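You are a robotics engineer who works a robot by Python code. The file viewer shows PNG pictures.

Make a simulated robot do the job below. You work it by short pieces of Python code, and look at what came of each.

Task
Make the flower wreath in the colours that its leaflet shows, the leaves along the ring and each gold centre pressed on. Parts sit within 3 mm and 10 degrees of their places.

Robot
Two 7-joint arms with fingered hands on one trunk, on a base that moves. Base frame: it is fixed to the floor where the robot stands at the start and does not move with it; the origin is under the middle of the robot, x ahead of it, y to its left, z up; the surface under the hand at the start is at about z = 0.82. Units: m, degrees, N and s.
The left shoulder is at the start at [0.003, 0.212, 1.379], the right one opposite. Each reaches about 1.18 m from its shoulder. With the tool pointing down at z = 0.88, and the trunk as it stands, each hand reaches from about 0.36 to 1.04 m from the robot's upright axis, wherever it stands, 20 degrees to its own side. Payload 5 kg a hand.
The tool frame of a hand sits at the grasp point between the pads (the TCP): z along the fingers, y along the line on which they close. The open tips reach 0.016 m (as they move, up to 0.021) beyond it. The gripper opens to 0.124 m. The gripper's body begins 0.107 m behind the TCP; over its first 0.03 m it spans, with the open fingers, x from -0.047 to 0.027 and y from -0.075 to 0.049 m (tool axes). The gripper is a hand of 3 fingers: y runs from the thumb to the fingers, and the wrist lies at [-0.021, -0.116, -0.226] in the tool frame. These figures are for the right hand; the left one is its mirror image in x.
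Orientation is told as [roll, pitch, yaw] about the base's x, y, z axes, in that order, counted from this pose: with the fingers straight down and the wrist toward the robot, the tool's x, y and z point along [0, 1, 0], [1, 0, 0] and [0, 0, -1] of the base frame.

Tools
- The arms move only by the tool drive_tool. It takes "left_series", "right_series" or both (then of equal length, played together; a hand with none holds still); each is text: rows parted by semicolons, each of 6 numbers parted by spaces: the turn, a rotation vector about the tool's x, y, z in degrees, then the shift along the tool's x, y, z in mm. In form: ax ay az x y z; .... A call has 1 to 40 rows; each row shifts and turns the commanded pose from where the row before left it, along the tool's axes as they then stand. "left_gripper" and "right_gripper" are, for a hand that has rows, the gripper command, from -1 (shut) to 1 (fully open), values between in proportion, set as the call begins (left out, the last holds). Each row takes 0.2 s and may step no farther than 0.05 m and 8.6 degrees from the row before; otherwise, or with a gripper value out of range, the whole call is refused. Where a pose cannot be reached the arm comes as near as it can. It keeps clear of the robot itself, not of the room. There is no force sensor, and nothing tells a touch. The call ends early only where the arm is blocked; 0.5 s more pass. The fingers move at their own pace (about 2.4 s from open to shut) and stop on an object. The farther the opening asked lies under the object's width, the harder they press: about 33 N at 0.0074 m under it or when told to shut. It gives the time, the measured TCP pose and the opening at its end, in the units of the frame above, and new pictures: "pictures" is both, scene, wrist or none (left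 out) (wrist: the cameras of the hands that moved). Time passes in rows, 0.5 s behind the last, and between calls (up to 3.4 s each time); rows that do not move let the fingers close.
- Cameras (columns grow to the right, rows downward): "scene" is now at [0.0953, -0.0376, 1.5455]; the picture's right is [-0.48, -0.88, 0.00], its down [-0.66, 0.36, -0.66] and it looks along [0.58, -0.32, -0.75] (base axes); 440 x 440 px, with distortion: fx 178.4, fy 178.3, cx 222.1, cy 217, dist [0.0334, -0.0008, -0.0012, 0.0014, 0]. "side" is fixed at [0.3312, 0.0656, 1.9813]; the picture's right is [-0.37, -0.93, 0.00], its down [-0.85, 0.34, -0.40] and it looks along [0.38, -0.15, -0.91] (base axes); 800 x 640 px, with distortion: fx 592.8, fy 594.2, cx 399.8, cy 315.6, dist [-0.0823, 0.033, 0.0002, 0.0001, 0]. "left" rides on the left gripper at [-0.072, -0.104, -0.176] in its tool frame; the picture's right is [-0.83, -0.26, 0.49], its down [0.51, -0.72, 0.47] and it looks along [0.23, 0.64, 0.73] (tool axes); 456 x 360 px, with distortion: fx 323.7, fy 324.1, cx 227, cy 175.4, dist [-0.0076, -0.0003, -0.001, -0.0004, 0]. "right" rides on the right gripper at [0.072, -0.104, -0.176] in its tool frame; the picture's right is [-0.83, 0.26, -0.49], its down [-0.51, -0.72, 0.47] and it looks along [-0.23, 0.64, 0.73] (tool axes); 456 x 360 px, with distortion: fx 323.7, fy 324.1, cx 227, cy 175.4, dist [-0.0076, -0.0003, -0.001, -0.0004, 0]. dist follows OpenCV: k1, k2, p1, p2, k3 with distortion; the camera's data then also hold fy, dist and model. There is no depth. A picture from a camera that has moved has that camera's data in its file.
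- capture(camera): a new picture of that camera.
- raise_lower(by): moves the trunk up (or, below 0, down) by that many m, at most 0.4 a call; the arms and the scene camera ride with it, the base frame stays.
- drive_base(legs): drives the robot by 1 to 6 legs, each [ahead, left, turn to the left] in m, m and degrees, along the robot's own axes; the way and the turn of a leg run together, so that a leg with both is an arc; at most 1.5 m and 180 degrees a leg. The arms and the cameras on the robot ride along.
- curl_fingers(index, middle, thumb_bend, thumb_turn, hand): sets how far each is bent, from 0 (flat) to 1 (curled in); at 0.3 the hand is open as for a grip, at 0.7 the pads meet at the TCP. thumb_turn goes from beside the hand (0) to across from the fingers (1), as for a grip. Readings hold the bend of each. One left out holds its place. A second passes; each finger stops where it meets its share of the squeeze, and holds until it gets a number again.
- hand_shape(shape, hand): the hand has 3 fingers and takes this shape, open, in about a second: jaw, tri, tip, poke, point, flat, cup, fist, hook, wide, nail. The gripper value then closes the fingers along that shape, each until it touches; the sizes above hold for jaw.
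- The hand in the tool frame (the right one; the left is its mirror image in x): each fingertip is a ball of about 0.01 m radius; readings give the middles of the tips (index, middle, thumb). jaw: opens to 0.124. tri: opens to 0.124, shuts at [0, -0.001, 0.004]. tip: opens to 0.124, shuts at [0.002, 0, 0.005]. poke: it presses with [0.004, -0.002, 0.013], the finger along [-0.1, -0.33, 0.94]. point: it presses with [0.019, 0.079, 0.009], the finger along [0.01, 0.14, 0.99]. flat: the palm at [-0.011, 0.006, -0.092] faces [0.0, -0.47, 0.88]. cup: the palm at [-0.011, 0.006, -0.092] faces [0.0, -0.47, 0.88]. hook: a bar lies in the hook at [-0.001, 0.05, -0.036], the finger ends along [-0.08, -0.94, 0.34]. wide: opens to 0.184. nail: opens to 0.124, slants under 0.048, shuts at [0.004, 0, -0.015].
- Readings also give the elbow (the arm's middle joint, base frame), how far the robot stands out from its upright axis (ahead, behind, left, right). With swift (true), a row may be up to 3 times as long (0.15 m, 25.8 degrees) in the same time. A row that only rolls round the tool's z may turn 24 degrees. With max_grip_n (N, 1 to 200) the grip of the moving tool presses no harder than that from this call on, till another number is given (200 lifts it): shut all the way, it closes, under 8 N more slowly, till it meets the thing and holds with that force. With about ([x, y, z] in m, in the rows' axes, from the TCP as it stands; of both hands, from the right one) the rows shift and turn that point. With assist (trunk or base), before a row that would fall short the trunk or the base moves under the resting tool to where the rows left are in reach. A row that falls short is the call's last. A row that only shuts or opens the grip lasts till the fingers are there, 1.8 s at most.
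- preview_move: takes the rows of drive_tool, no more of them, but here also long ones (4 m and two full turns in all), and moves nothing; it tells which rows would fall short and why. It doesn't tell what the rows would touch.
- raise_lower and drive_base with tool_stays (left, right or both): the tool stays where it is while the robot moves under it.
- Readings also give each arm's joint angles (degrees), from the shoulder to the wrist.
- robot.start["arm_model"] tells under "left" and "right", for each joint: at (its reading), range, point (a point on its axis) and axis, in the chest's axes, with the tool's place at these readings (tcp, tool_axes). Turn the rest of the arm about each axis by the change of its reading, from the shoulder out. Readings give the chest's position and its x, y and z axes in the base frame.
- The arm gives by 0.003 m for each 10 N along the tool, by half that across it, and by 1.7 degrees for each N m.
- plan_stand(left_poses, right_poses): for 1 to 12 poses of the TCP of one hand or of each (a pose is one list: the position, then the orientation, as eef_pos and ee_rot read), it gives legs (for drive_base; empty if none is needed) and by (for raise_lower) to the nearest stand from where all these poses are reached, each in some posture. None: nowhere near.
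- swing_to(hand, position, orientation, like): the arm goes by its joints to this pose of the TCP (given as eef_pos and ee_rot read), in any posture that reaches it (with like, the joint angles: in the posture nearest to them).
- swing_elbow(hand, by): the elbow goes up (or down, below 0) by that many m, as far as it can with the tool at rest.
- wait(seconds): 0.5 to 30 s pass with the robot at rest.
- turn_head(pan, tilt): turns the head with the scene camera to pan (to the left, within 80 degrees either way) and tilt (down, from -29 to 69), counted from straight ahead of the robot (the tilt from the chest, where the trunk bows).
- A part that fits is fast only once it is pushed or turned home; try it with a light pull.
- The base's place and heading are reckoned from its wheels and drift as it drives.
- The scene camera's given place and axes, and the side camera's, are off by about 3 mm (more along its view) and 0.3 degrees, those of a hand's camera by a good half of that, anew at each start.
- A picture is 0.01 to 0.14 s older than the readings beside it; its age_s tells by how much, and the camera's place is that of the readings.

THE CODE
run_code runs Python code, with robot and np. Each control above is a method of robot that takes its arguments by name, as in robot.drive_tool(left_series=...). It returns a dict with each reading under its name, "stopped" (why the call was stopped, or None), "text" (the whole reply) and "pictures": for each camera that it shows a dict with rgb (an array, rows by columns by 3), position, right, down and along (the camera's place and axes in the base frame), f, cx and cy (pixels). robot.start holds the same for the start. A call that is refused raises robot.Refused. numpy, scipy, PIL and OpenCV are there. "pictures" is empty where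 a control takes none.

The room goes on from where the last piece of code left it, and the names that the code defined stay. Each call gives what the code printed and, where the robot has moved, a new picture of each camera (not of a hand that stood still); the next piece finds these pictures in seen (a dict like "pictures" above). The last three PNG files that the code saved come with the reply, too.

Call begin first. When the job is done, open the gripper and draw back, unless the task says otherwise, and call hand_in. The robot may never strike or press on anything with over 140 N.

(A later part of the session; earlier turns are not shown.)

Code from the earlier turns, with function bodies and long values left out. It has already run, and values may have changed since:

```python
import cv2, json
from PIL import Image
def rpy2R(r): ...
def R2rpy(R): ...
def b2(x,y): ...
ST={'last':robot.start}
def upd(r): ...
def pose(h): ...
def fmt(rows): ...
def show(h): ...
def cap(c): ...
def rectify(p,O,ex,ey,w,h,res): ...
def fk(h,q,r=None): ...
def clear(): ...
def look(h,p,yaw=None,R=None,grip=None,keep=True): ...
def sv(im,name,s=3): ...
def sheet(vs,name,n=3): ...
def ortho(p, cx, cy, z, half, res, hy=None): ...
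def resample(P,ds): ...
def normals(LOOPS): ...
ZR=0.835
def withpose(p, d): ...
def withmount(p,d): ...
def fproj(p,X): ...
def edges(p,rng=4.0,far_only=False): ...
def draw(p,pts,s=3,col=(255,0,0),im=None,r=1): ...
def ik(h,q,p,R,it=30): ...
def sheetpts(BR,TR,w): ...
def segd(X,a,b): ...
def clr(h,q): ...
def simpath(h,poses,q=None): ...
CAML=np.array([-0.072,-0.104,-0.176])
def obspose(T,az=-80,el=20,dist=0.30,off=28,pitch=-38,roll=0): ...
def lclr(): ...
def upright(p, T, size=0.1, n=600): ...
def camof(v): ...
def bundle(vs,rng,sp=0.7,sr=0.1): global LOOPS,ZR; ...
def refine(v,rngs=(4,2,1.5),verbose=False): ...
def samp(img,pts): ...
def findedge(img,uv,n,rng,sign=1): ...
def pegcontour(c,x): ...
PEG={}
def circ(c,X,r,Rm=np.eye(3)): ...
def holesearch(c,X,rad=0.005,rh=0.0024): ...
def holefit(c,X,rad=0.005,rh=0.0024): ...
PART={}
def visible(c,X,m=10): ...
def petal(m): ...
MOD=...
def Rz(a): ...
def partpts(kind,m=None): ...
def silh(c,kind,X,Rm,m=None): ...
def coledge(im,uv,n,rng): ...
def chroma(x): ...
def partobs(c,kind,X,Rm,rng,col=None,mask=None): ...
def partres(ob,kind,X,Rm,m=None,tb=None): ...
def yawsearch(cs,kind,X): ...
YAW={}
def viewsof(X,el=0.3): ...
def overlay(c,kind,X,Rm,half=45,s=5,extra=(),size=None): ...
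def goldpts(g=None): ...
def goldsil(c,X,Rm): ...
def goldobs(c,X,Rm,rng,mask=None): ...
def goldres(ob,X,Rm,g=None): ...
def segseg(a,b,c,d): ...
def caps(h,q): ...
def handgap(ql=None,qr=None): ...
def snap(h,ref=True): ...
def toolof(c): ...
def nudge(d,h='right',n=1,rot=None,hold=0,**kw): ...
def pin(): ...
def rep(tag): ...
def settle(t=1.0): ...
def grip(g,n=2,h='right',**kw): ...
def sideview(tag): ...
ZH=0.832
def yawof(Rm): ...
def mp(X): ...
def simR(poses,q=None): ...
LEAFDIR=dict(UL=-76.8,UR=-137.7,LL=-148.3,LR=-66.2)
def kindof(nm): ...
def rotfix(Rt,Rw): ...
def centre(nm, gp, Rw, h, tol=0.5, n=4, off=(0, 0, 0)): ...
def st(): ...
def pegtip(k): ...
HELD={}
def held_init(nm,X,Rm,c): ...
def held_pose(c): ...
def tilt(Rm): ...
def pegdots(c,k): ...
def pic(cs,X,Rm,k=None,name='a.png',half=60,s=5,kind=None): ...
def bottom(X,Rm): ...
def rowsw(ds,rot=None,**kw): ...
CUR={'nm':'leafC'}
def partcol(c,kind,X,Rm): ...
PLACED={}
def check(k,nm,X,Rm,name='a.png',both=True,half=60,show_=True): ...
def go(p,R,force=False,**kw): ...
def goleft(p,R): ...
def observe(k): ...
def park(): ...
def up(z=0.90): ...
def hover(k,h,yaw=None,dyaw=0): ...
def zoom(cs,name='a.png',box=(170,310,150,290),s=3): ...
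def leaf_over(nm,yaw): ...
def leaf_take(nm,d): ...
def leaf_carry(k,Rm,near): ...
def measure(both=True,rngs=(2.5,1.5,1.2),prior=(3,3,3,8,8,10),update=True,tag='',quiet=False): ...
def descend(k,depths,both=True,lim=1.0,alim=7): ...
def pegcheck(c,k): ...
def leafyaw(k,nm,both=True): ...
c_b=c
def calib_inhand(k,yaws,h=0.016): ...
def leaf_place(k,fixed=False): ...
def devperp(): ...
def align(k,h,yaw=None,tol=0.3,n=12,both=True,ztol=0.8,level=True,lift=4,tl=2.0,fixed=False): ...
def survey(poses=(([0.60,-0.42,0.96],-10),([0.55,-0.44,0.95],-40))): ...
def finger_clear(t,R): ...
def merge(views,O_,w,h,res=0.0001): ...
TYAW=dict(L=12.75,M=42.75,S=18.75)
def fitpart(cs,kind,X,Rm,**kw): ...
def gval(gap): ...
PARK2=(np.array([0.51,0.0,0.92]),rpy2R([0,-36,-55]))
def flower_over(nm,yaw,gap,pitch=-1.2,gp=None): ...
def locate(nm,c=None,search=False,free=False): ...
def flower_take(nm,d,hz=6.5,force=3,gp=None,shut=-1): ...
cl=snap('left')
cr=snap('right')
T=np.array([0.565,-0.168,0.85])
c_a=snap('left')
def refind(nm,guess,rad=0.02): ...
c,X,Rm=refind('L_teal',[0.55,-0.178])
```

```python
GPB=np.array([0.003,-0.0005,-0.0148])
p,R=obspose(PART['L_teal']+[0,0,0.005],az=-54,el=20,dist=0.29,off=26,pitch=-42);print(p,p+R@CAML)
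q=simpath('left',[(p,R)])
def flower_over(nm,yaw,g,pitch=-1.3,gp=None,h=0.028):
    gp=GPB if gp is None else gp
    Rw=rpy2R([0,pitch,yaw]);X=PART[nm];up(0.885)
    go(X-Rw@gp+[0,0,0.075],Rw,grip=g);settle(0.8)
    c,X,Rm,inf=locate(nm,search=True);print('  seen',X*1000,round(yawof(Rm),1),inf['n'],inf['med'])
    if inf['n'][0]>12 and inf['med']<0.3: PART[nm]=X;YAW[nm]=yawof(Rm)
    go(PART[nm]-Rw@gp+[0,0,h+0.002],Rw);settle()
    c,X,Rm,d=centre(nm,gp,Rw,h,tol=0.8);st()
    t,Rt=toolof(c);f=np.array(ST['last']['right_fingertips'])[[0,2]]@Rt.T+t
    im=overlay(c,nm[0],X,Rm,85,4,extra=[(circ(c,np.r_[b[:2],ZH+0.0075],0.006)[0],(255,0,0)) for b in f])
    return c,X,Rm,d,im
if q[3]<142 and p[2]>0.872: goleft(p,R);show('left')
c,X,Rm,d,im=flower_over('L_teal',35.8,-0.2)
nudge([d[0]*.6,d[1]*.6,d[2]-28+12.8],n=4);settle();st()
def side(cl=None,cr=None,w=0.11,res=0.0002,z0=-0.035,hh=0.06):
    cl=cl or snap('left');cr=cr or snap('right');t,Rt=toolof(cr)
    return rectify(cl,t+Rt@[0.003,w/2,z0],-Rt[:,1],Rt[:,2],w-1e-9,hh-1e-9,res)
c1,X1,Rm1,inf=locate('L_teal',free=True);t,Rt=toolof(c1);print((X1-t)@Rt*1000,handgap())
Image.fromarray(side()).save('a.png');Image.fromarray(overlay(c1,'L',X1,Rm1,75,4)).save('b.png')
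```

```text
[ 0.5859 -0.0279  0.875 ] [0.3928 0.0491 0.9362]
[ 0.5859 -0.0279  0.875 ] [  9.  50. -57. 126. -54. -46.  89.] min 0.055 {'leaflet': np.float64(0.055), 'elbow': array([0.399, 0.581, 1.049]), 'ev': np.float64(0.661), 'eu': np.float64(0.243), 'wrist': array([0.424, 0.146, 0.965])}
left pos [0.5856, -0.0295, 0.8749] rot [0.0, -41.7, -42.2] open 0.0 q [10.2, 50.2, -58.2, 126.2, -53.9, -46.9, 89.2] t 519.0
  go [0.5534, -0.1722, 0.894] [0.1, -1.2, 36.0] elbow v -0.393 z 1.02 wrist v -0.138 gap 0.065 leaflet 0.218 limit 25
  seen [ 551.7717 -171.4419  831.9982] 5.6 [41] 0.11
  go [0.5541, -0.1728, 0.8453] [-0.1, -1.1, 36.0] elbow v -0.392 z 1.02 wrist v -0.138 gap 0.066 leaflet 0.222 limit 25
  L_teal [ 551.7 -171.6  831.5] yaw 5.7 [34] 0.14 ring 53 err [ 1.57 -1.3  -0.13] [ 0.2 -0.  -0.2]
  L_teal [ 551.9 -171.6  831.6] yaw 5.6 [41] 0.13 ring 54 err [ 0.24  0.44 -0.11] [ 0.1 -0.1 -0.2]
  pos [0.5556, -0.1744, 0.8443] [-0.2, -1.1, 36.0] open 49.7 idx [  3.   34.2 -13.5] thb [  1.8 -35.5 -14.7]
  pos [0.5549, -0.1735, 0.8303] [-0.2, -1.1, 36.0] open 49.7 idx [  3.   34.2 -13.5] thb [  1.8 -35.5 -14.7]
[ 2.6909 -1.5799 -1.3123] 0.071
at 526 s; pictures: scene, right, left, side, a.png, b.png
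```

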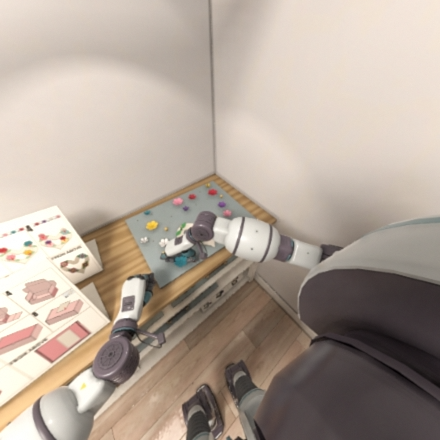

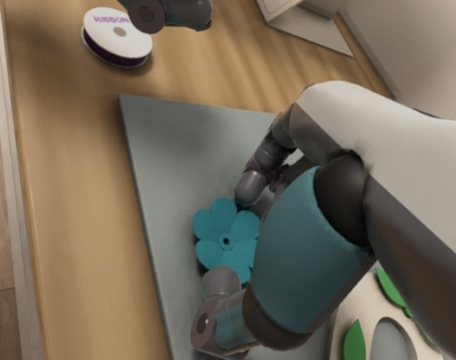

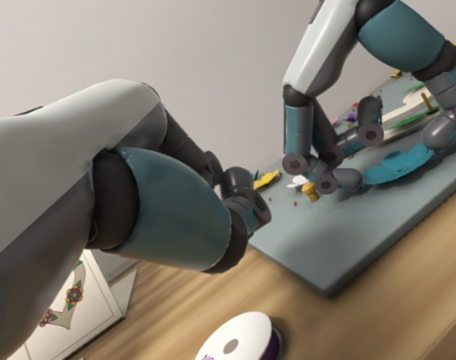

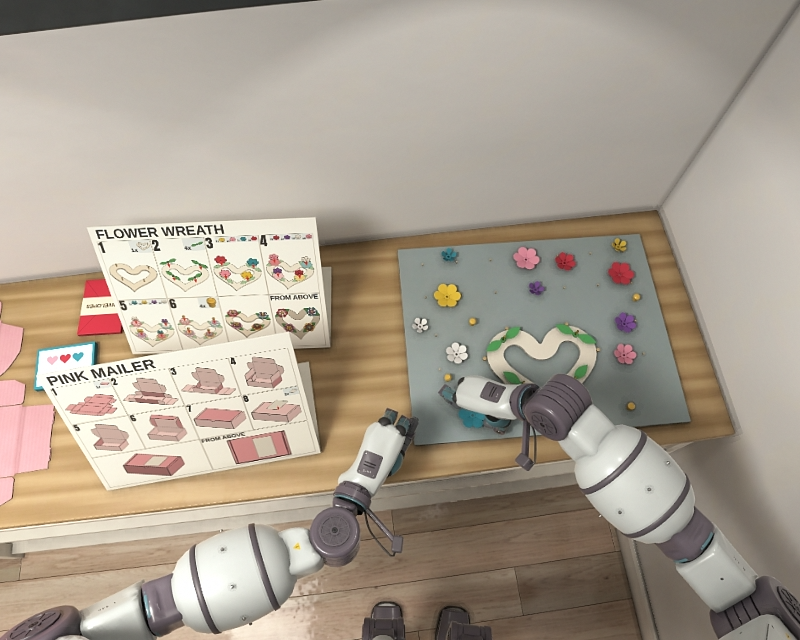

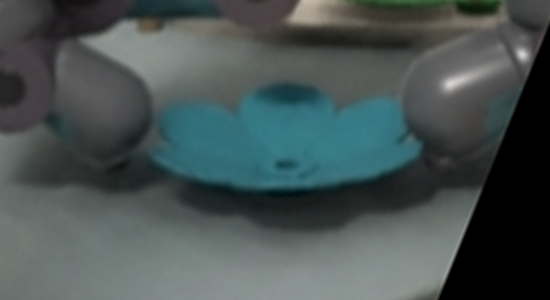

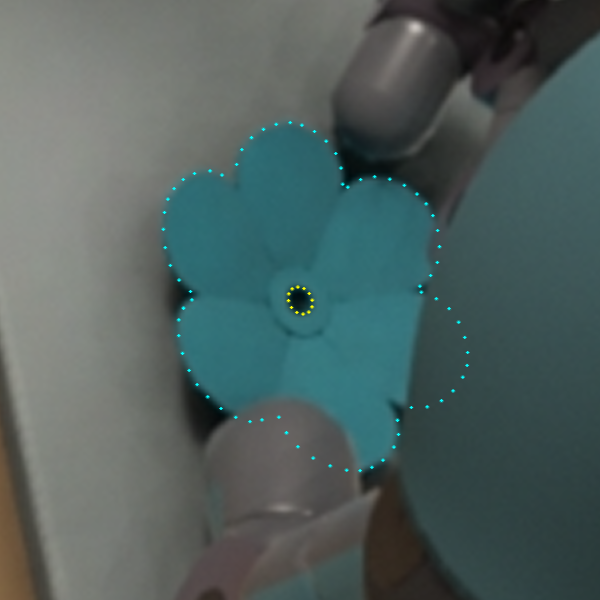

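```python
tl=[]
held_init('L_teal',X1,Rm1,c1)
def rec(tag,both=True):
    cs,X,Rm=measure(both,rngs=(4,3,2,1.5),prior=(2,2,2,6,6,10),tag=tag);st();tl.append(side(cs[1],cs[0],w=0.09,res=0.0002,z0=-0.03,hh=0.05));return cs,X,Rm
grip(-0.3,2,max_grip_n=3);settle(0.5);rec('-0.3')
grip(-0.5,2,max_grip_n=3);settle(1);rec('-0.5')
for i in range(4):
    nudge([0,0,2],n=2);settle(0.8);cs,X,Rm=rec('up')
    if np.abs(tilt(Rm)).max()>12: break
while len(tl)%3: tl.append(tl[0]*0)
Image.fromarray(np.vstack([np.hstack(tl[i:i+3]) for i in range(0,len(tl),3)])).save('a.png')
pic(cs,X,Rm,name='b.png',half=70,s=4)
```

```text
-0.3 X [ 552.05 -171.18  832.57] yaw 5.3 tilt [-0.1 -0.4] inhand [ 2.8 -1.5 -2. ] n [29, 62] med 0.23 sd [0.08 0.06 0.05 0.13 0.13 0.2 ] ring [56, 69]
  pos [0.5549, -0.1735, 0.8303] [-0.1, -1.1, 36.0] open 43.1 idx [  3.   32.9 -14.1] thb [  2.7 -32.8 -16.1]
  -0.5 X [ 553.1  -169.76  832.47] yaw 6.1 tilt [-0.1  0.8] inhand [ 3.3  0.1 -1.6] n [26, 56] med 0.17 sd [0.08 0.06 0.05 0.13 0.14 0.2 ] ring [56, 76]
  pos [0.5549, -0.1734, 0.8305] [-0.1, -1.1, 36.0] open 38.2 idx [  4.2  28.7 -13.3] thb [  3.8 -30.1 -16. ]
  up X [ 552.63 -169.95  833.74] yaw 6.0 tilt [0.  1.2] inhand [ 3.3 -0.  -1.6] n [28, 53] med 0.16 sd [0.08 0.06 0.05 0.13 0.14 0.21] ring [56, 78]
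  pos [0.5554, -0.1737, 0.8341] [-0.2, -1.1, 36.0] open 38.2 idx [  4.2  28.7 -13.3] thb [  3.8 -30.1 -16. ]
  up X [ 553.24 -170.85  835.93] yaw 6.0 tilt [0.1 1.3] inhand [ 3.4 -0.2 -2. ] n [28, 56] med 0.17 sd [0.08 0.06 0.05 0.13 0.14 0.2 ] ring [54, 89]
  pos [0.5563, -0.1744, 0.8347] [-0.2, -1.1, 36.0] open 38.2 idx [  4.2  28.7 -13.3] thb [  3.8 -30.1 -16. ]
  up X [ 552.62 -170.27  838.57] yaw 6.1 tilt [0.1 1.7] inhand [ 3.3  0.3 -1.4] n [24, 42] med 0.16 sd [0.09 0.07 0.06 0.16 0.16 0.22] ring [43, 97]
  pos [0.5564, -0.1743, 0.8369] [-0.2, -1.1, 36.0] open 38.2 idx [  4.2  28.7 -13.3] thb [  3.8 -30.1 -16. ]
  up X [ 553.01 -170.34  839.75] yaw 6.6 tilt [-0.2  1.3] inhand [ 3.4  0.  -1.8] n [25, 52] med 0.21 sd [0.09 0.07 0.06 0.13 0.15 0.22] ring [49, 103]
  pos [0.5555, -0.1743, 0.838] [-0.2, -1.1, 36.0] open 38.2 idx [  4.2  28.7 -13.3] thb [  3.8 -30.1 -16. ]
at 535 s; pictures: scene, right, side, a.png, b.png
```

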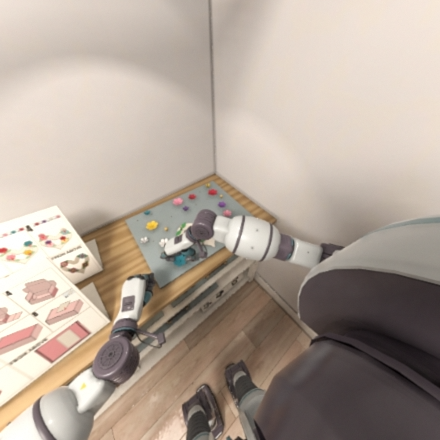

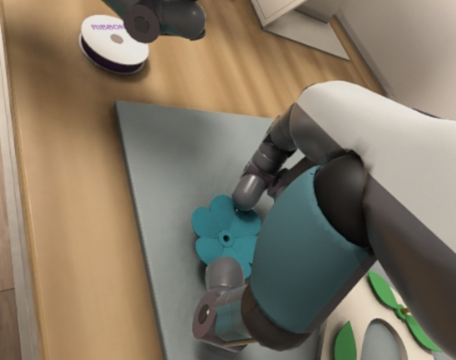

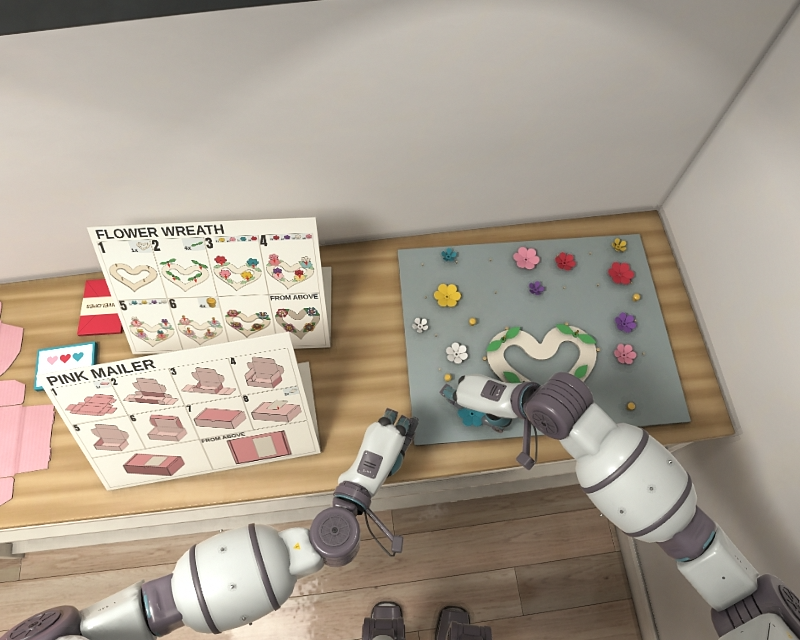

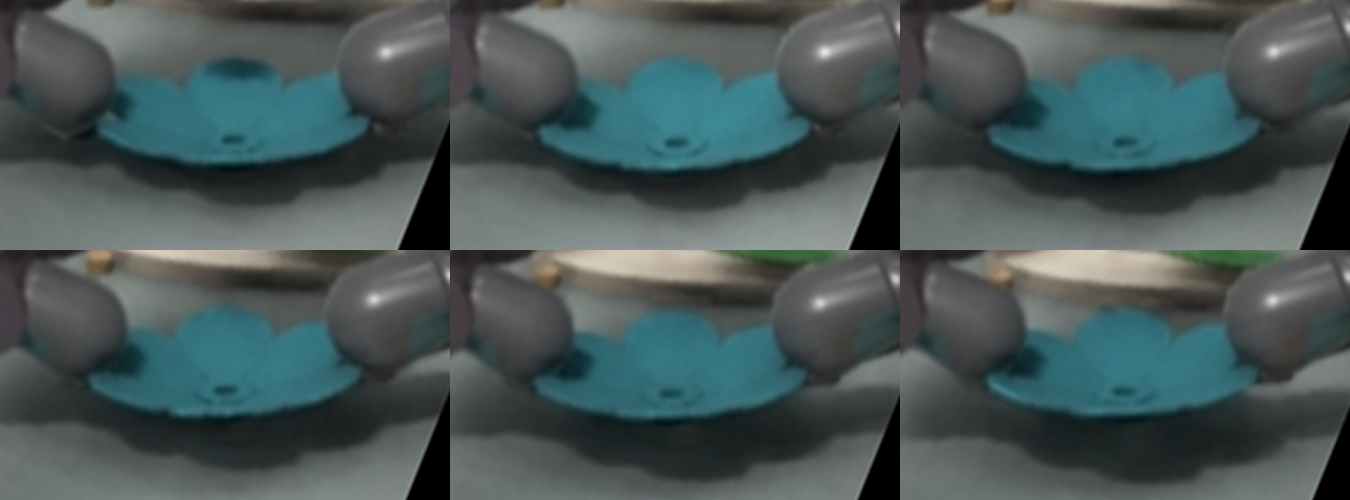

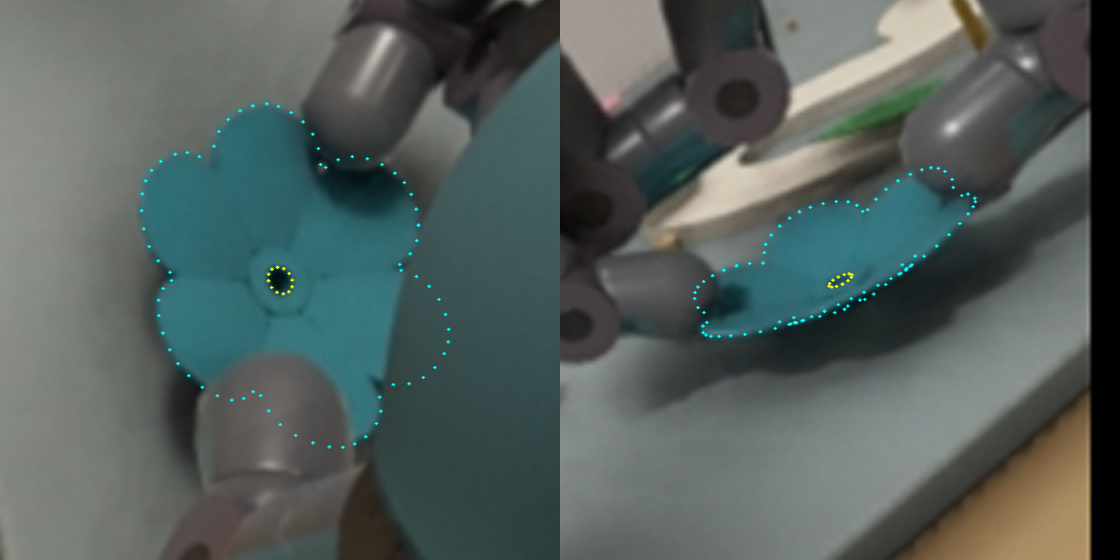

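```python
def flower_carry(k,near,obs=None,via=None):
    kind=HELD['kind'];per=360/MOD[kind]['n'];up(0.895)
    _,R=pose('right');cur=R2rpy(R)[2];fy=yawof(R@HELD['R'])
    dy=(TYAW[kind]-fy)%per;dy=min(dy+per*np.arange(-4,4),key=lambda a:abs(cur+a-near))
    hover(k,0.045,dyaw=dy);observe(obs or k);hover(k,0.016);settle()
    return measure(True,rngs=(4,3,2,1.5,1.2))
nudge([0,0,25],n=5)
cs,X,Rm=flower_carry('UR',-17)
ok,cs,X,Rm=align('UR',0.005,yaw=TYAW['L'],tol=0.8)
if ok: ok,cs,X,Rm=align('UR',0.0012,yaw=TYAW['L'])
pic(cs,X,Rm,'UR',half=65)
```

```text
go [0.6258, -0.4472, 0.8999] [0.0, -1.0, -18.0] elbow v -0.408 z 1.03 wrist v -0.291 gap 0.094 leaflet 0.244 limit 26
  left [0.6518, -0.283, 0.8986] leaflet 0.043 gap 0.098
  go [0.6277, -0.4453, 0.872] [0.1, -1.1, -18.1] elbow v -0.396 z 1.02 wrist v -0.293 gap 0.085 leaflet 0.425 limit 41
   X [ 627.1  -442.49  873.78] yaw -48.1 tilt [1.  1.2] inhand [ 3.3  0.1 -1.4] n [31, 41] med 0.14 sd [0.08 0.09 0.09 0.18 0.24 0.2 ] ring [159, 266]
   err [-0.03 -0.45 -7.25] yaw -48.0 tilt [0.6 1.2] inhand [ 3.3  0.1 -1.4] n [29, 44] med 0.16
   err [ 0.78 -1.57  1.09] yaw -48.0 tilt [0.4 1. ] inhand [ 3.3  0.2 -1.1] n [27, 46] med 0.1
   err [1.02 0.11 0.84] yaw -48.2 tilt [0.5 0.9] inhand [ 3.3  0.  -1.4] n [25, 46] med 0.14
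   err [-1.05  0.6  -0.64] yaw -47.9 tilt [0.5 1.1] inhand [ 3.3  0.1 -1.4] n [26, 47] med 0.13
   err [ 0.51  0.11 -1.1 ] yaw -47.7 tilt [0.7 0.8] inhand [ 3.5 -0.1 -1.6] n [29, 45] med 0.16
   err [-0.07 -0.68  0.49] yaw -48.1 tilt [0.2 0.8] inhand [ 3.4  0.  -1.4] n [27, 39] med 0.12
   err [-0.05 -0.7  -3.28] yaw -48.1 tilt [0.3 0.7] inhand [ 3.4  0.  -1.3] n [25, 43] med 0.12
   err [-0.38 -0.47  0.14] yaw -48.0 tilt [0.2 0.7] inhand [ 3.3  0.2 -1.1] n [24, 42] med 0.14
   err [ 0.3  -0.13  0.06] yaw -48.0 tilt [0.2 0.6] inhand [ 3.3  0.3 -0.9] n [27, 39] med 0.14
at 563 s; pictures: scene, right, left, side, a.png
```

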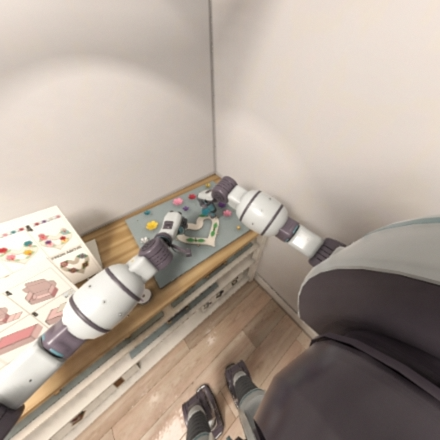

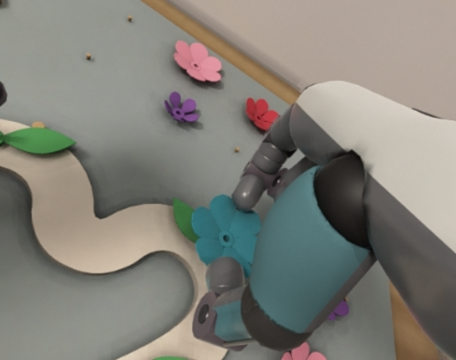

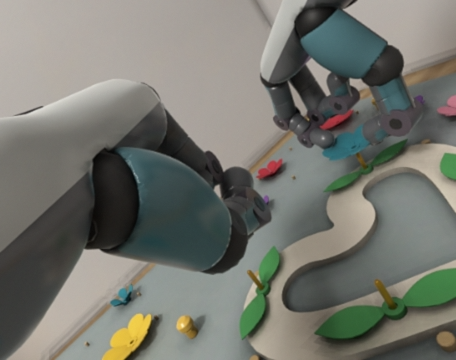

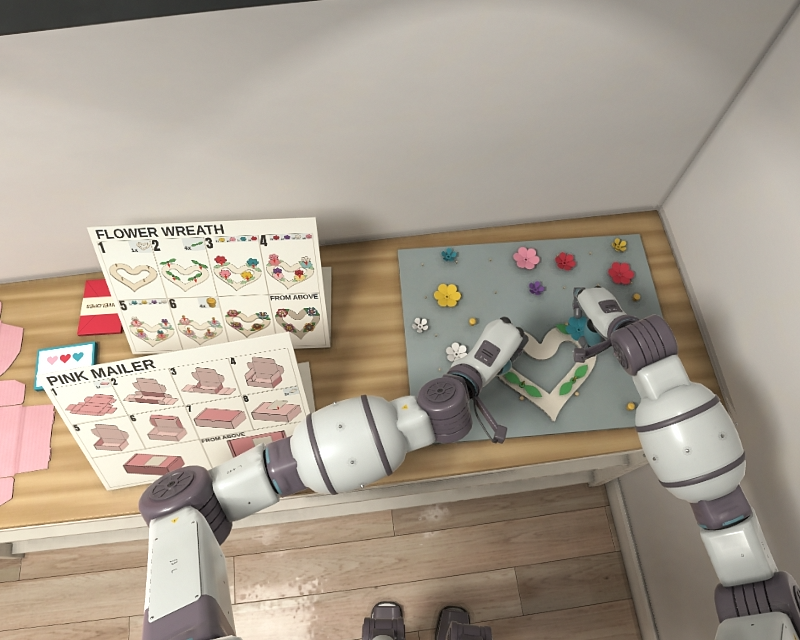

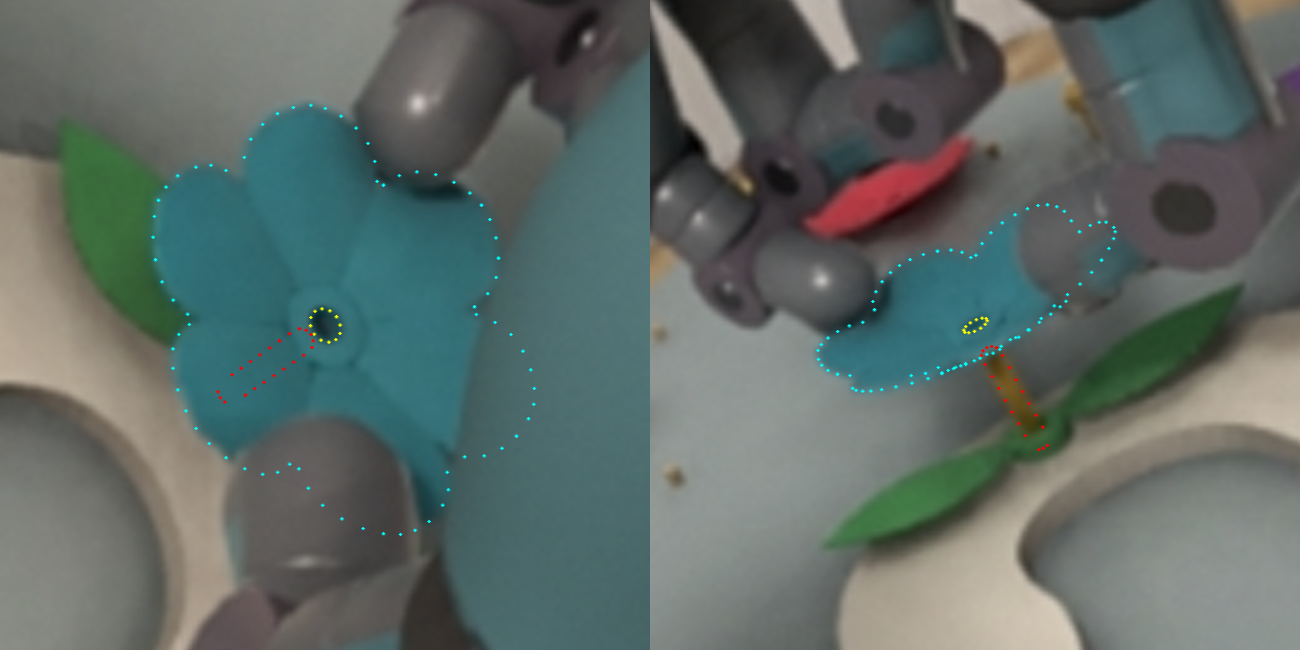

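```python
LAYER=dict(L=2,M=3,S=4)
def flower_release(k,X,Rm,g,name='a.png'):
    nm=HELD['nm'];kind=HELD['kind']
    grip(g,2);settle(0.6);nudge([0,0,45],n=7);settle(0.8)
    cs=check(k,nm,np.r_[PEG[k][:2],ZR+0.004*LAYER[kind]],Rz(yawof(Rm)),half=55,name=name)
    per=360/MOD[kind]['n'];print('  petal error %.1f'%((yawof(PLACED[nm][2])-TYAW[kind]+per/2)%per-per/2))
    lf=[n for n in PLACED if n[0]=='l' and PLACED[n][0]==k][0];CUR['nm']=lf
    X,Rm,inf=fitpart(cs,'l',np.r_[PEG[k][:2],ZR+0.004],PLACED[lf][2],rngs=(4,3,2,1.5,1.2),prior=(.4,.4,.3,2,2,15))
    print('  leaf error %.1f'%((yawof(Rm)-LEAFDIR[k]+90)%180-90),inf['n'],inf['med'])
if ok: ok,cs,X,Rm=descend('UR',[1.5,3.5,6,12,18])
if ok: flower_release('UR',X,Rm,-0.2)
else: pic(cs,X,Rm,'UR',half=65)
```

```text
off [-0.15  0.43 -1.25] shift [ 0.06 -0.11 -0.19] turn 0.3 open 0.0379 [30, 45] 0.16
   off [-0.05  0.26 -3.65] shift [ 0.04 -0.11 -0.27] turn 0.3 open 0.0379 [28, 44] 0.15
   off [ 0.18  0.11 -6.83] shift [-0.05  0.19  0.06] turn 0.5 open 0.0379 [28, 42] 0.15
   off [  0.04   0.05 -11.65] shift [0.03 0.01 0.03] turn 0.3 open 0.0379 [27, 41] 0.17
   off [  0.3   -0.2  -17.51] shift [ 0.13 -0.13 -0.07] turn 0.4 open 0.0379 [29, 40] 0.17
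 placed L_teal on UR xy off [-0.21  0.47] z over ring 7.87 yaw -44.2 tilt [0.2 0.1] {'n': [39, 59], 'med': 0.11, 'sd': array([0.06, 0.08, 0.08, 0.14, 0.16, 0.16])}
  petal error 3.1
  leaf error 0.6 [11, 20] 0.1
at 575 s; pictures: scene, right, side, a.png
```

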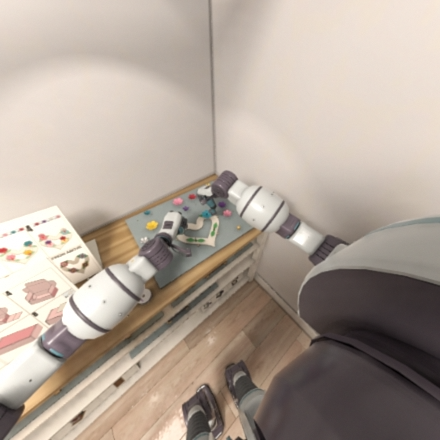

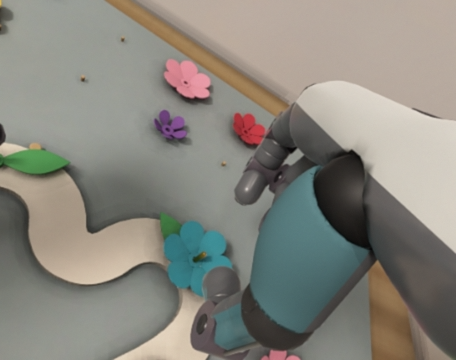

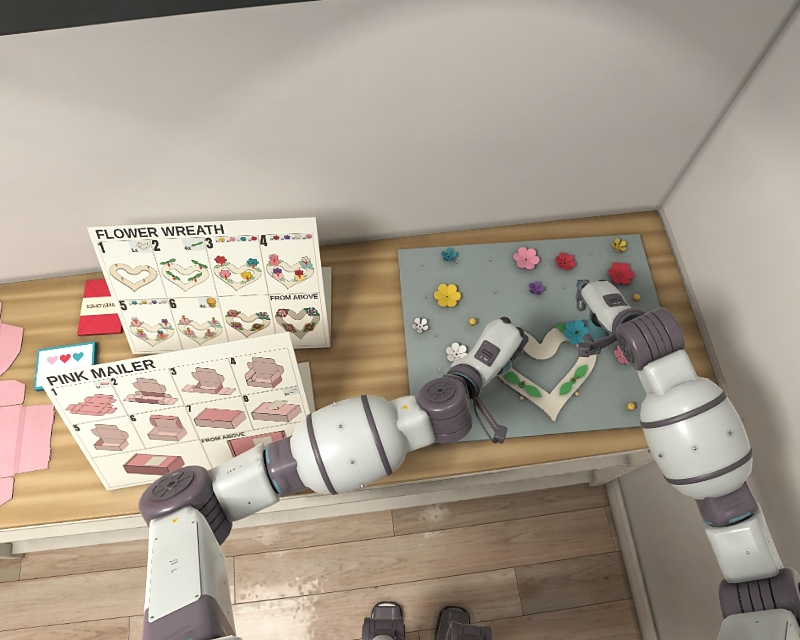

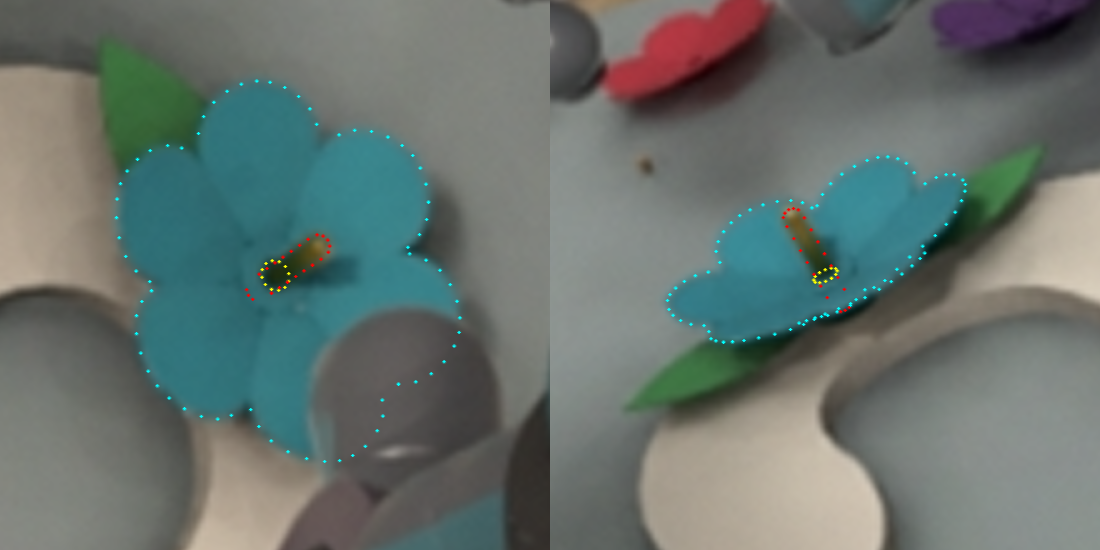

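```python
GR=dict(L=dict(go=-0.2,gc=-0.5,hz=13.0,w=38),M=dict(go=-0.35,gc=-0.64,hz=13.6,w=29))
def flower_take(nm,d,gp=None,P=None):
    P=P or GR[nm[0]];gp=GPB if gp is None else gp;hz=P['hz']
    nudge([d[0]*.6,d[1]*.6,d[2]-28+hz+3],n=3);settle(0.7)
    for i in range(3):
        c1,X1,Rm1,inf=locate(nm,free=True);t,Rt=toolof(c1);e=(X1+[0,0,hz/1000]-t-Rt@gp)*1000;print('  left to go',e.round(2),inf['n'],inf['med'])
        if abs(e[2])<0.7 and np.hypot(*e[:2])<1.3: break
        if i<2: nudge([e[0]*.6,e[1]*.6,np.clip(e[2],-4.5,2)],n=2);settle(0.7)
    held_init(nm,X1,Rm1,c1)
    grip((P['go']*0.6+P['gc']*0.4),2,max_grip_n=3);grip(P['gc'],2,max_grip_n=3);settle(1);st()
    cs,X,Rm=measure(False,rngs=(4,3,2,1.5),prior=(2,2,0.5,4,4,10),tag='shut');c2=cs[0]
    nudge([0,0,4],n=3);settle(0.8)
    cs,X,Rm=measure(False,rngs=(4,3,2,1.5),prior=(1.5,1.5,1,6,6,10),tag='4 up');st()
    ok=abs(ST['last']['right_opening']*1000-P['w'])<3.5 and np.abs(tilt(Rm)).max()<9 and HELD['inf']['n'][0]>=14
    if ok:
        nudge([0,0,20],n=5);settle(0.8)
        cs,X,Rm=measure(False,rngs=(3,2,1.5),prior=(1.5,1.5,1,6,6,10),tag='lifted');st()
        ok=abs(ST['last']['right_opening']*1000-P['w'])<3.5 and HELD['inf']['n'][0]>=14
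    Image.fromarray(np.hstack([cv2.resize(c['rgb'][170:320,150:300],None,fx=2,fy=2,interpolation=cv2.INTER_CUBIC) for c in (c1,c2)]+[overlay(cs[0],nm[0],X,Rm,75,2)])).save('b.png')
    return ok
def flower_place(k,near,depths,g,obs=None,fixed=False):
    kind=HELD['kind']
    cs,X,Rm=flower_carry(k,near,obs)
    ok,cs,X,Rm=align(k,0.004,yaw=TYAW[kind],tol=1.0,ztol=1.2)
    if ok: ok,cs,X,Rm=align(k,0.0012,yaw=TYAW[kind])
    if ok: ok,cs,X,Rm=descend(k,depths)
    if ok: flower_release(k,X,Rm,g)
    else: pic(cs,X,Rm,k,half=65)
    return ok
up(0.90);park()
simR([([0.829,-0.428,0.83],27.2)]);simR([([0.718,-0.607,0.83],-87.8)]);simR([([0.81,-0.228,0.83],-24.5)])
c,X,Rm,d,im=flower_over('L_pink',27.2,-0.2)
ok=flower_take('L_pink',d);print(ok)
```

```text
parked [0.5336, -0.0874, 0.9982]
[ 0.829 -0.428  0.83 ] 27.0 [ 56.  19. -37.  49.  65. -61. -48.] min elbow v -0.392 z 1.10 u 0.40 wrist v -0.303 u 0.84 gap 0.212 leaflet 0.388
[ 0.718 -0.607  0.83 ] -88.0 [ 46.  16. -19.  61. -10. -83.  71.] min elbow v -0.384 z 1.04 u 0.35 wrist v -0.306 u 0.79 gap 0.215 leaflet 0.436
[ 0.81  -0.228  0.83 ] -24.0 [ 39.   9. -38.  82.   5. -72.  37.] min elbow v -0.379 z 0.99 u 0.32 wrist v -0.021 u 0.72 gap 0.027 leaflet 0.155
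  go [0.8346, -0.4284, 0.8891] [-0.3, -1.2, 27.2] elbow v -0.393 z 1.11 wrist v -0.308 gap 0.213 leaflet 0.380 limit 43
  seen [ 830.0819 -427.5886  831.9919] 57.1 [42] 0.1
  go [0.8308, -0.4315, 0.8494] [0.2, -1.3, 27.3] elbow v -0.305 z 1.10 wrist v -0.307 gap 0.240 leaflet 0.380 limit 42
  L_pink [ 828.5 -428.9  832. ] yaw 57.2 [46] 0.12 ring 0 err [ 0.43 -0.42 -4.18] [-0.1 -0.2 -0.1]
  L_pink [ 829.9 -429.3  832.2] yaw 57.2 [40] 0.1 ring 0 err [0.32 0.46 0.23] [-0.2 -0.1 -0. ]
  pos [0.8299, -0.4306, 0.8462] [0.2, -1.3, 27.3] open 49.4 idx [  2.8  35.3 -13.2] thb [  2.  -35.7 -14.6]
  left to go [ 0.98  1.82 -3.21] [37] 0.08
  left to go [-0.4   1.05 -0.36] [38] 0.11
  pos [0.8313, -0.4321, 0.8309] [0.2, -1.3, 27.3] open 38.3 idx [  4.6  28.9 -14.5] thb [  4.  -29.2 -15.2]
  shut X [ 830.43 -428.41  832.28] yaw 57.5 tilt [0.5 0.1] inhand [ 3.7 -0.2 -1.6] n [34] med 0.13 sd [0.37 0.08 0.45 0.55 0.34 0.21] ring [0]
  4 up X [ 830.32 -428.54  836.08] yaw 57.7 tilt [-0.   0.5] inhand [ 3.6 -0.  -1.5] n [35] med 0.13 sd [0.59 0.09 0.74 0.56 0.42 0.25] ring [0]
  pos [0.8321, -0.431, 0.8341] [0.1, -1.3, 27.3] open 38.1 idx [  4.6  28.9 -14.5] thb [  4.  -29.2 -15.2]
  lifted X [ 830.79 -429.34  854.85] yaw 57.7 tilt [0.8 0.8] inhand [ 3.7 -0.2 -1.6] n [32] med 0.1 sd [0.6  0.1  0.78 0.56 0.39 0.26] ring [0]
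  pos [0.8313, -0.4319, 0.8544] [0.2, -1.3, 27.3] open 38.1 idx [  4.6  28.9 -14.5] thb [  4.  -29.2 -15.2]
True
at 595 s; pictures: scene, right, left, side, b.png
```

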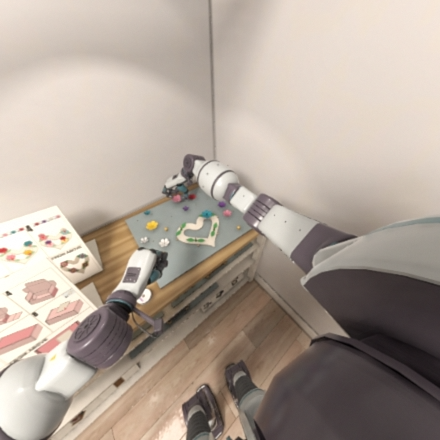

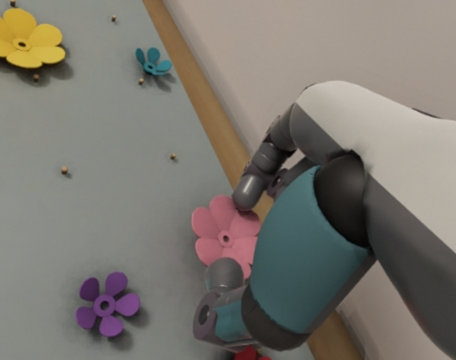

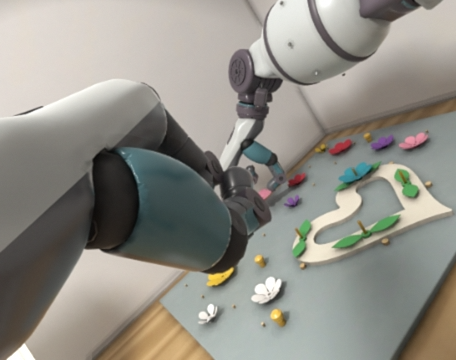

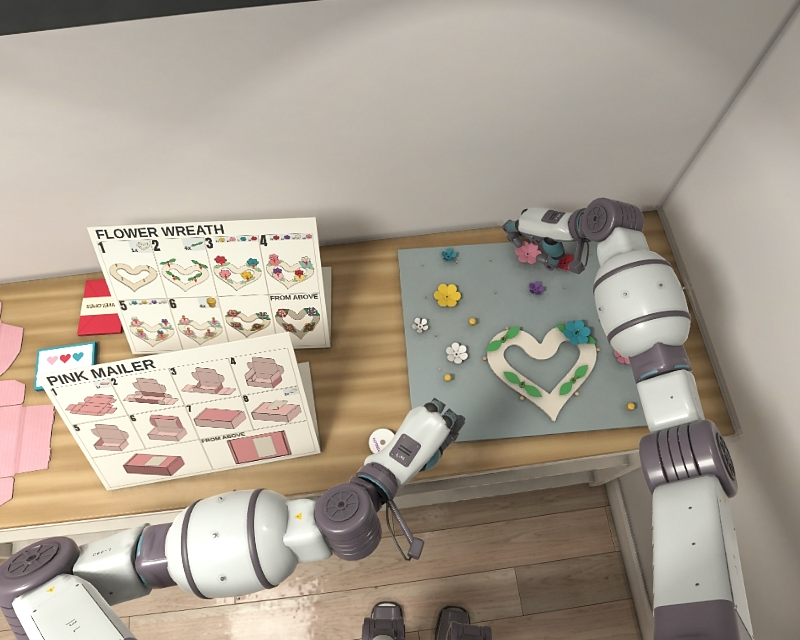

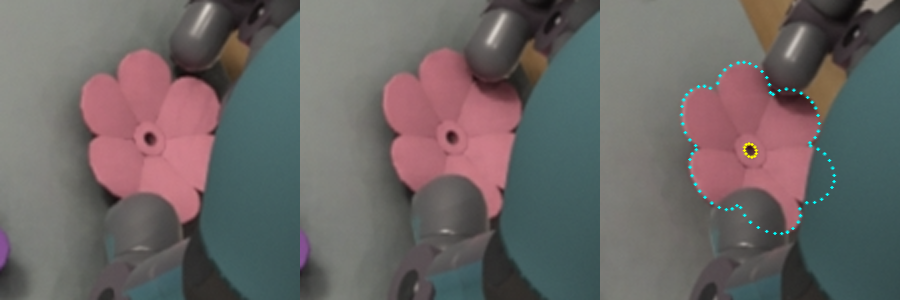

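```python
print(flower_place('LL',-17,[1.5,3.5,6,12,18.3],-0.2,obs='LL2'))
```

```text
go [0.5691, -0.2947, 0.903] [0.3, -1.6, -17.5] elbow v -0.368 z 0.99 wrist v -0.297 gap 0.066 leaflet 0.321 limit 23
  left [0.5959, -0.1312, 0.8923] leaflet 0.099 gap 0.099
  go [0.5716, -0.2938, 0.8718] [0.2, -1.2, -17.5] elbow v -0.364 z 0.99 wrist v -0.161 gap 0.090 leaflet 0.317 limit 23
   X [ 570.51 -289.23  871.69] yaw 12.8 tilt [0.8 1.3] inhand [ 3.2  0.2 -0.6] n [23, 47] med 0.16 sd [0.09 0.09 0.08 0.2  0.23 0.2 ] ring [169, 182]
   err [ 0.24 -0.43 -6.34] yaw 13.1 tilt [0.8 1.2] inhand [ 3.3  0.1 -0.8] n [30, 41] med 0.18
   err [ 0.4  -0.37  0.02] yaw 12.8 tilt [1.1 1. ] inhand [ 3.2 -0.  -0.9] n [30, 41] med 0.18
   err [ 0.49 -0.46 -2.94] yaw 12.8 tilt [1.6 0.9] inhand [ 3.3 -0.1 -1. ] n [26, 38] med 0.14
   err [ 0.56 -0.32  0.95] yaw 13.0 tilt [1.4 1. ] inhand [ 3.3 -0.1 -1.1] n [27, 44] med 0.13
   err [-0.14 -0.34  0.68] yaw 12.9 tilt [1.1 0.9] inhand [ 3.3 -0.1 -0.9] n [30, 45] med 0.15
   err [-0.11 -0.3  -0.13] yaw 12.9 tilt [1.4 1. ] inhand [ 3.3 -0.1 -1. ] n [27, 41] med 0.14
   off [ 0.2   0.32 -1.69] shift [0.01 0.11 0.04] turn 0.2 open 0.0377 [30, 42] 0.14
   off [ 0.38  0.04 -3.48] shift [-0.03  0.04  0.11] turn 0.3 open 0.0377 [24, 43] 0.12
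   off [ 0.55  0.05 -6.2 ] shift [0.   0.16 0.14] turn 0.6 open 0.0377 [30, 47] 0.16
   off [  0.82  -0.09 -11.43] shift [-0.15  0.54  0.46] turn 0.8 open 0.0377 [24, 48] 0.13
   off [ -0.12   0.11 -18.36] shift [-0.2   0.41  0.36] turn 0.8 open 0.0377 [24, 44] 0.14
 placed L_pink on LL xy off [ 0.15 -0.42] z over ring 7.88 yaw 12.7 tilt [0.1 0.3] {'n': [46, 66], 'med': 0.12, 'sd': array([0.06, 0.07, 0.07, 0.13, 0.14, 0.15])}
  petal error -0.1
  leaf error 0.9 [9, 19] 0.13
True
at 624 s; pictures: scene, right, left, side, a.png
```

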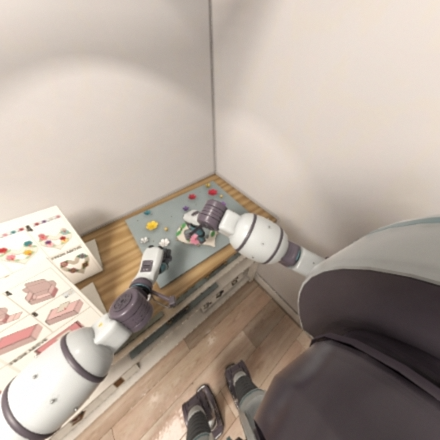

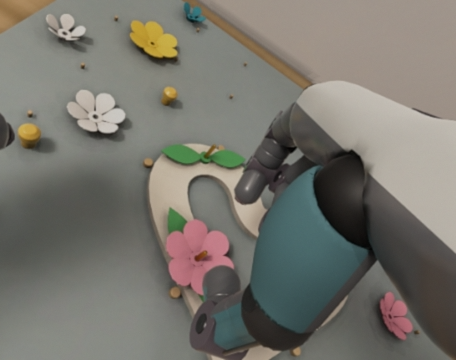

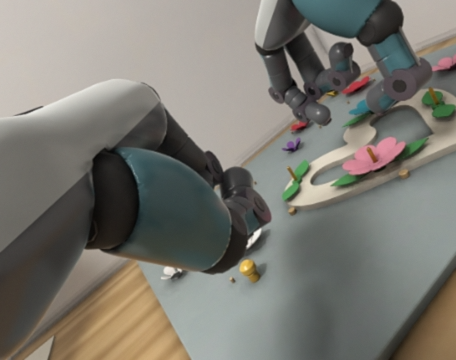

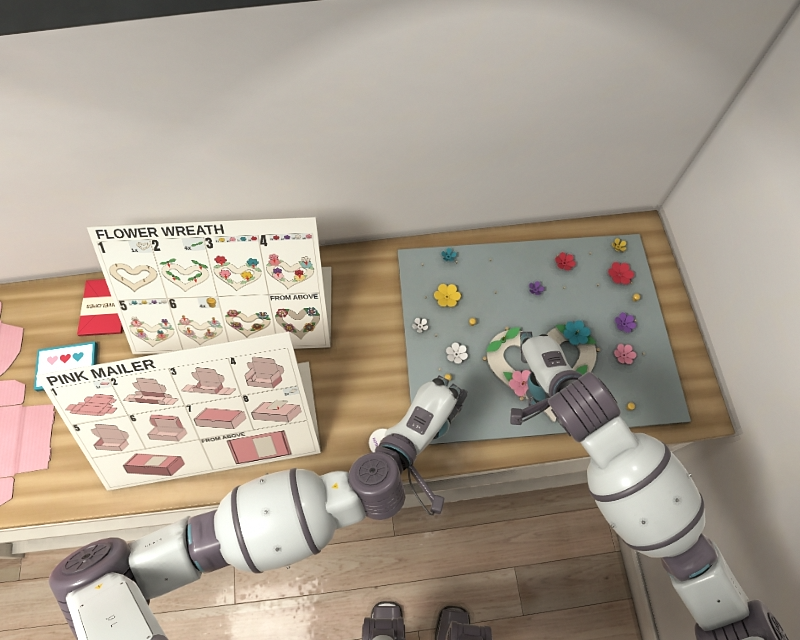

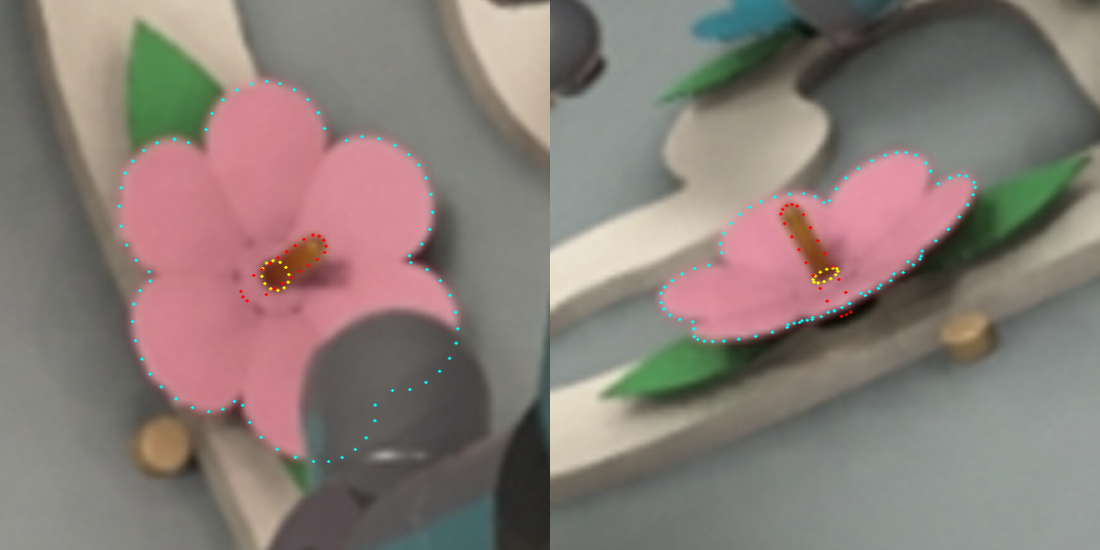

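```python
def park2():
    p0,R0_=pose('left')
    if np.linalg.norm(p0-PARK2[0])<0.01: return
    if p0[2]<0.92: goleft(p0+[0,0,0.025],R0_)
    goleft(np.array([0.53,-0.07,0.94]),PARK2[1]);goleft(*PARK2);print('  parked',ST['last']['left_eef_pos'])
up(0.90);park2()
c,X,Rm,d,im=flower_over('L_yel',-24.5,-0.2)
ok=flower_take('L_yel',d);print(ok)
if ok: print(flower_place('LR',-17,[1.5,3.5,6,12,18.3],-0.2))
```

```text
parked [0.5087, -0.0007, 0.9199]
  go [0.8125, -0.2299, 0.8921] [-0.2, -1.2, -24.6] elbow v -0.347 z 1.00 wrist v -0.147 gap 0.150 leaflet 0.163 limit 25
  seen [ 810.862  -229.7791  832.009 ] 5.3 [41] 0.21
  go [0.8094, -0.2324, 0.8495] [-0.1, -1.3, -24.5] elbow v -0.225 z 1.00 wrist v -0.025 gap 0.144 leaflet 0.162 limit 35
  L_yel [ 811.  -228.4  832.7] yaw 5.6 [49] 0.13 ring 0 err [ 0.41  1.71 -3.4 ] [0.1 0.  0.1]
  L_yel [ 810.6 -228.9  832.3] yaw 5.5 [43] 0.09 ring 0 err [ 0.03 -0.06  0.09] [-0. -0.  0.]
  pos [0.8097, -0.2317, 0.8442] [-0.1, -1.3, -24.5] open 49.1 idx [  2.6  34.8 -12.9] thb [  3.  -34.7 -14.9]
  left to go [ 1.24 -0.23 -3.24] [38] 0.09
  left to go [ 0.75  0.54 -0.24] [38] 0.13
  pos [0.8083, -0.232, 0.8313] [0.0, -1.3, -24.5] open 38.8 idx [  3.8  29.4 -15.8] thb [  2.9 -30.9 -17.2]
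  shut X [ 811.37 -229.01  832.81] yaw 6.4 tilt [-0.2 -0.4] inhand [ 3.5  0.1 -1.6] n [33] med 0.09 sd [0.25 0.29 0.45 0.46 0.46 0.22] ring [0]
  4 up X [ 812.03 -228.32  835.15] yaw 6.2 tilt [0.4 0.5] inhand [ 3.4  0.1 -1.6] n [33] med 0.1 sd [0.39 0.44 0.73 0.45 0.52 0.22] ring [0]
  pos [0.8095, -0.2318, 0.8334] [-0.1, -1.3, -24.5] open 38.8 idx [  3.9  29.7 -14.4] thb [  3.1 -29.7 -16.2]
  lifted X [ 810.74 -228.92  854.88] yaw 6.1 tilt [0.6 0.8] inhand [ 3.3  0.2 -1.4] n [33] med 0.07 sd [0.39 0.44 0.72 0.46 0.49 0.22] ring [0]
  pos [0.8087, -0.2319, 0.8541] [-0.1, -1.3, -24.6] open 38.8 idx [  3.9  29.7 -14.4] thb [  3.1 -29.7 -16.2]
True
  go [0.54, -0.3935, 0.9023] [0.1, -1.3, -17.7] elbow v -0.438 z 1.05 wrist v -0.262 gap 0.171 leaflet 0.179 limit 26
  left [0.5808, -0.2613, 0.8843] leaflet 0.084 gap 0.071
  go [0.5362, -0.3941, 0.872] [-0.2, -1.6, -17.5] elbow v -0.439 z 1.05 wrist v -0.264 gap 0.069 leaflet 0.417 limit 26
   X [ 537.47 -390.7   873.22] yaw 12.8 tilt [0.4 1.2] inhand [ 3.2  0.4 -1.1] n [27, 42] med 0.18 sd [0.08 0.09 0.08 0.17 0.2  0.22] ring [213, 286]
   err [ 2.12  0.53 -7.79] yaw 12.8 tilt [0.8 1.3] inhand [ 3.1  0.2 -1.1] n [23, 43] med 0.16
   err [-0.12 -0.42  0.28] yaw 12.7 tilt [0.6 1. ] inhand [ 3.2  0.3 -1. ] n [33, 42] med 0.15
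   err [-0.18 -0.38 -2.49] yaw 12.8 tilt [0.5 1. ] inhand [ 3.2  0.4 -1. ] n [33, 45] med 0.14
   err [-0.73  0.46  1.05] yaw 12.8 tilt [0.4 1.1] inhand [ 3.1  0.5 -0.7] n [29, 49] med 0.14
   err [-0.07  0.18  0.61] yaw 12.6 tilt [0.3 1.1] inhand [ 3.1  0.5 -0.8] n [34, 51] med 0.14
   off [ 0.09 -0.19 -1.5 ] shift [0.02 0.03 0.02] turn 0.2 open 0.0386 [35, 49] 0.13
   off [ 0.05 -0.17 -3.48] shift [ 0.03 -0.02 -0.06] turn 0.4 open 0.0386 [33, 48] 0.13
   off [ 0.11 -0.26 -5.87] shift [-0.03  0.05 -0.  ] turn 0.2 open 0.0386 [33, 47] 0.13
   off [  0.24  -0.31 -11.5 ] shift [-0.01  0.05  0.01] turn 0.2 open 0.0386 [30, 41] 0.13
   off [  0.22  -0.46 -18.72] shift [-0.02  0.15  0.09] turn 0.3 open 0.0386 [32, 41] 0.12
 placed L_yel on LR xy off [ 0.4  -0.45] z over ring 7.86 yaw 13.0 tilt [0.2 0.1] {'n': [46, 56], 'med': 0.13, 'sd': array([0.06, 0.07, 0.07, 0.13, 0.14, 0.17])}
  petal error 0.3
  leaf error -0.5 [21, 16] 0.12
True
at 672 s; pictures: scene, right, left, side, b.png, a.png
```

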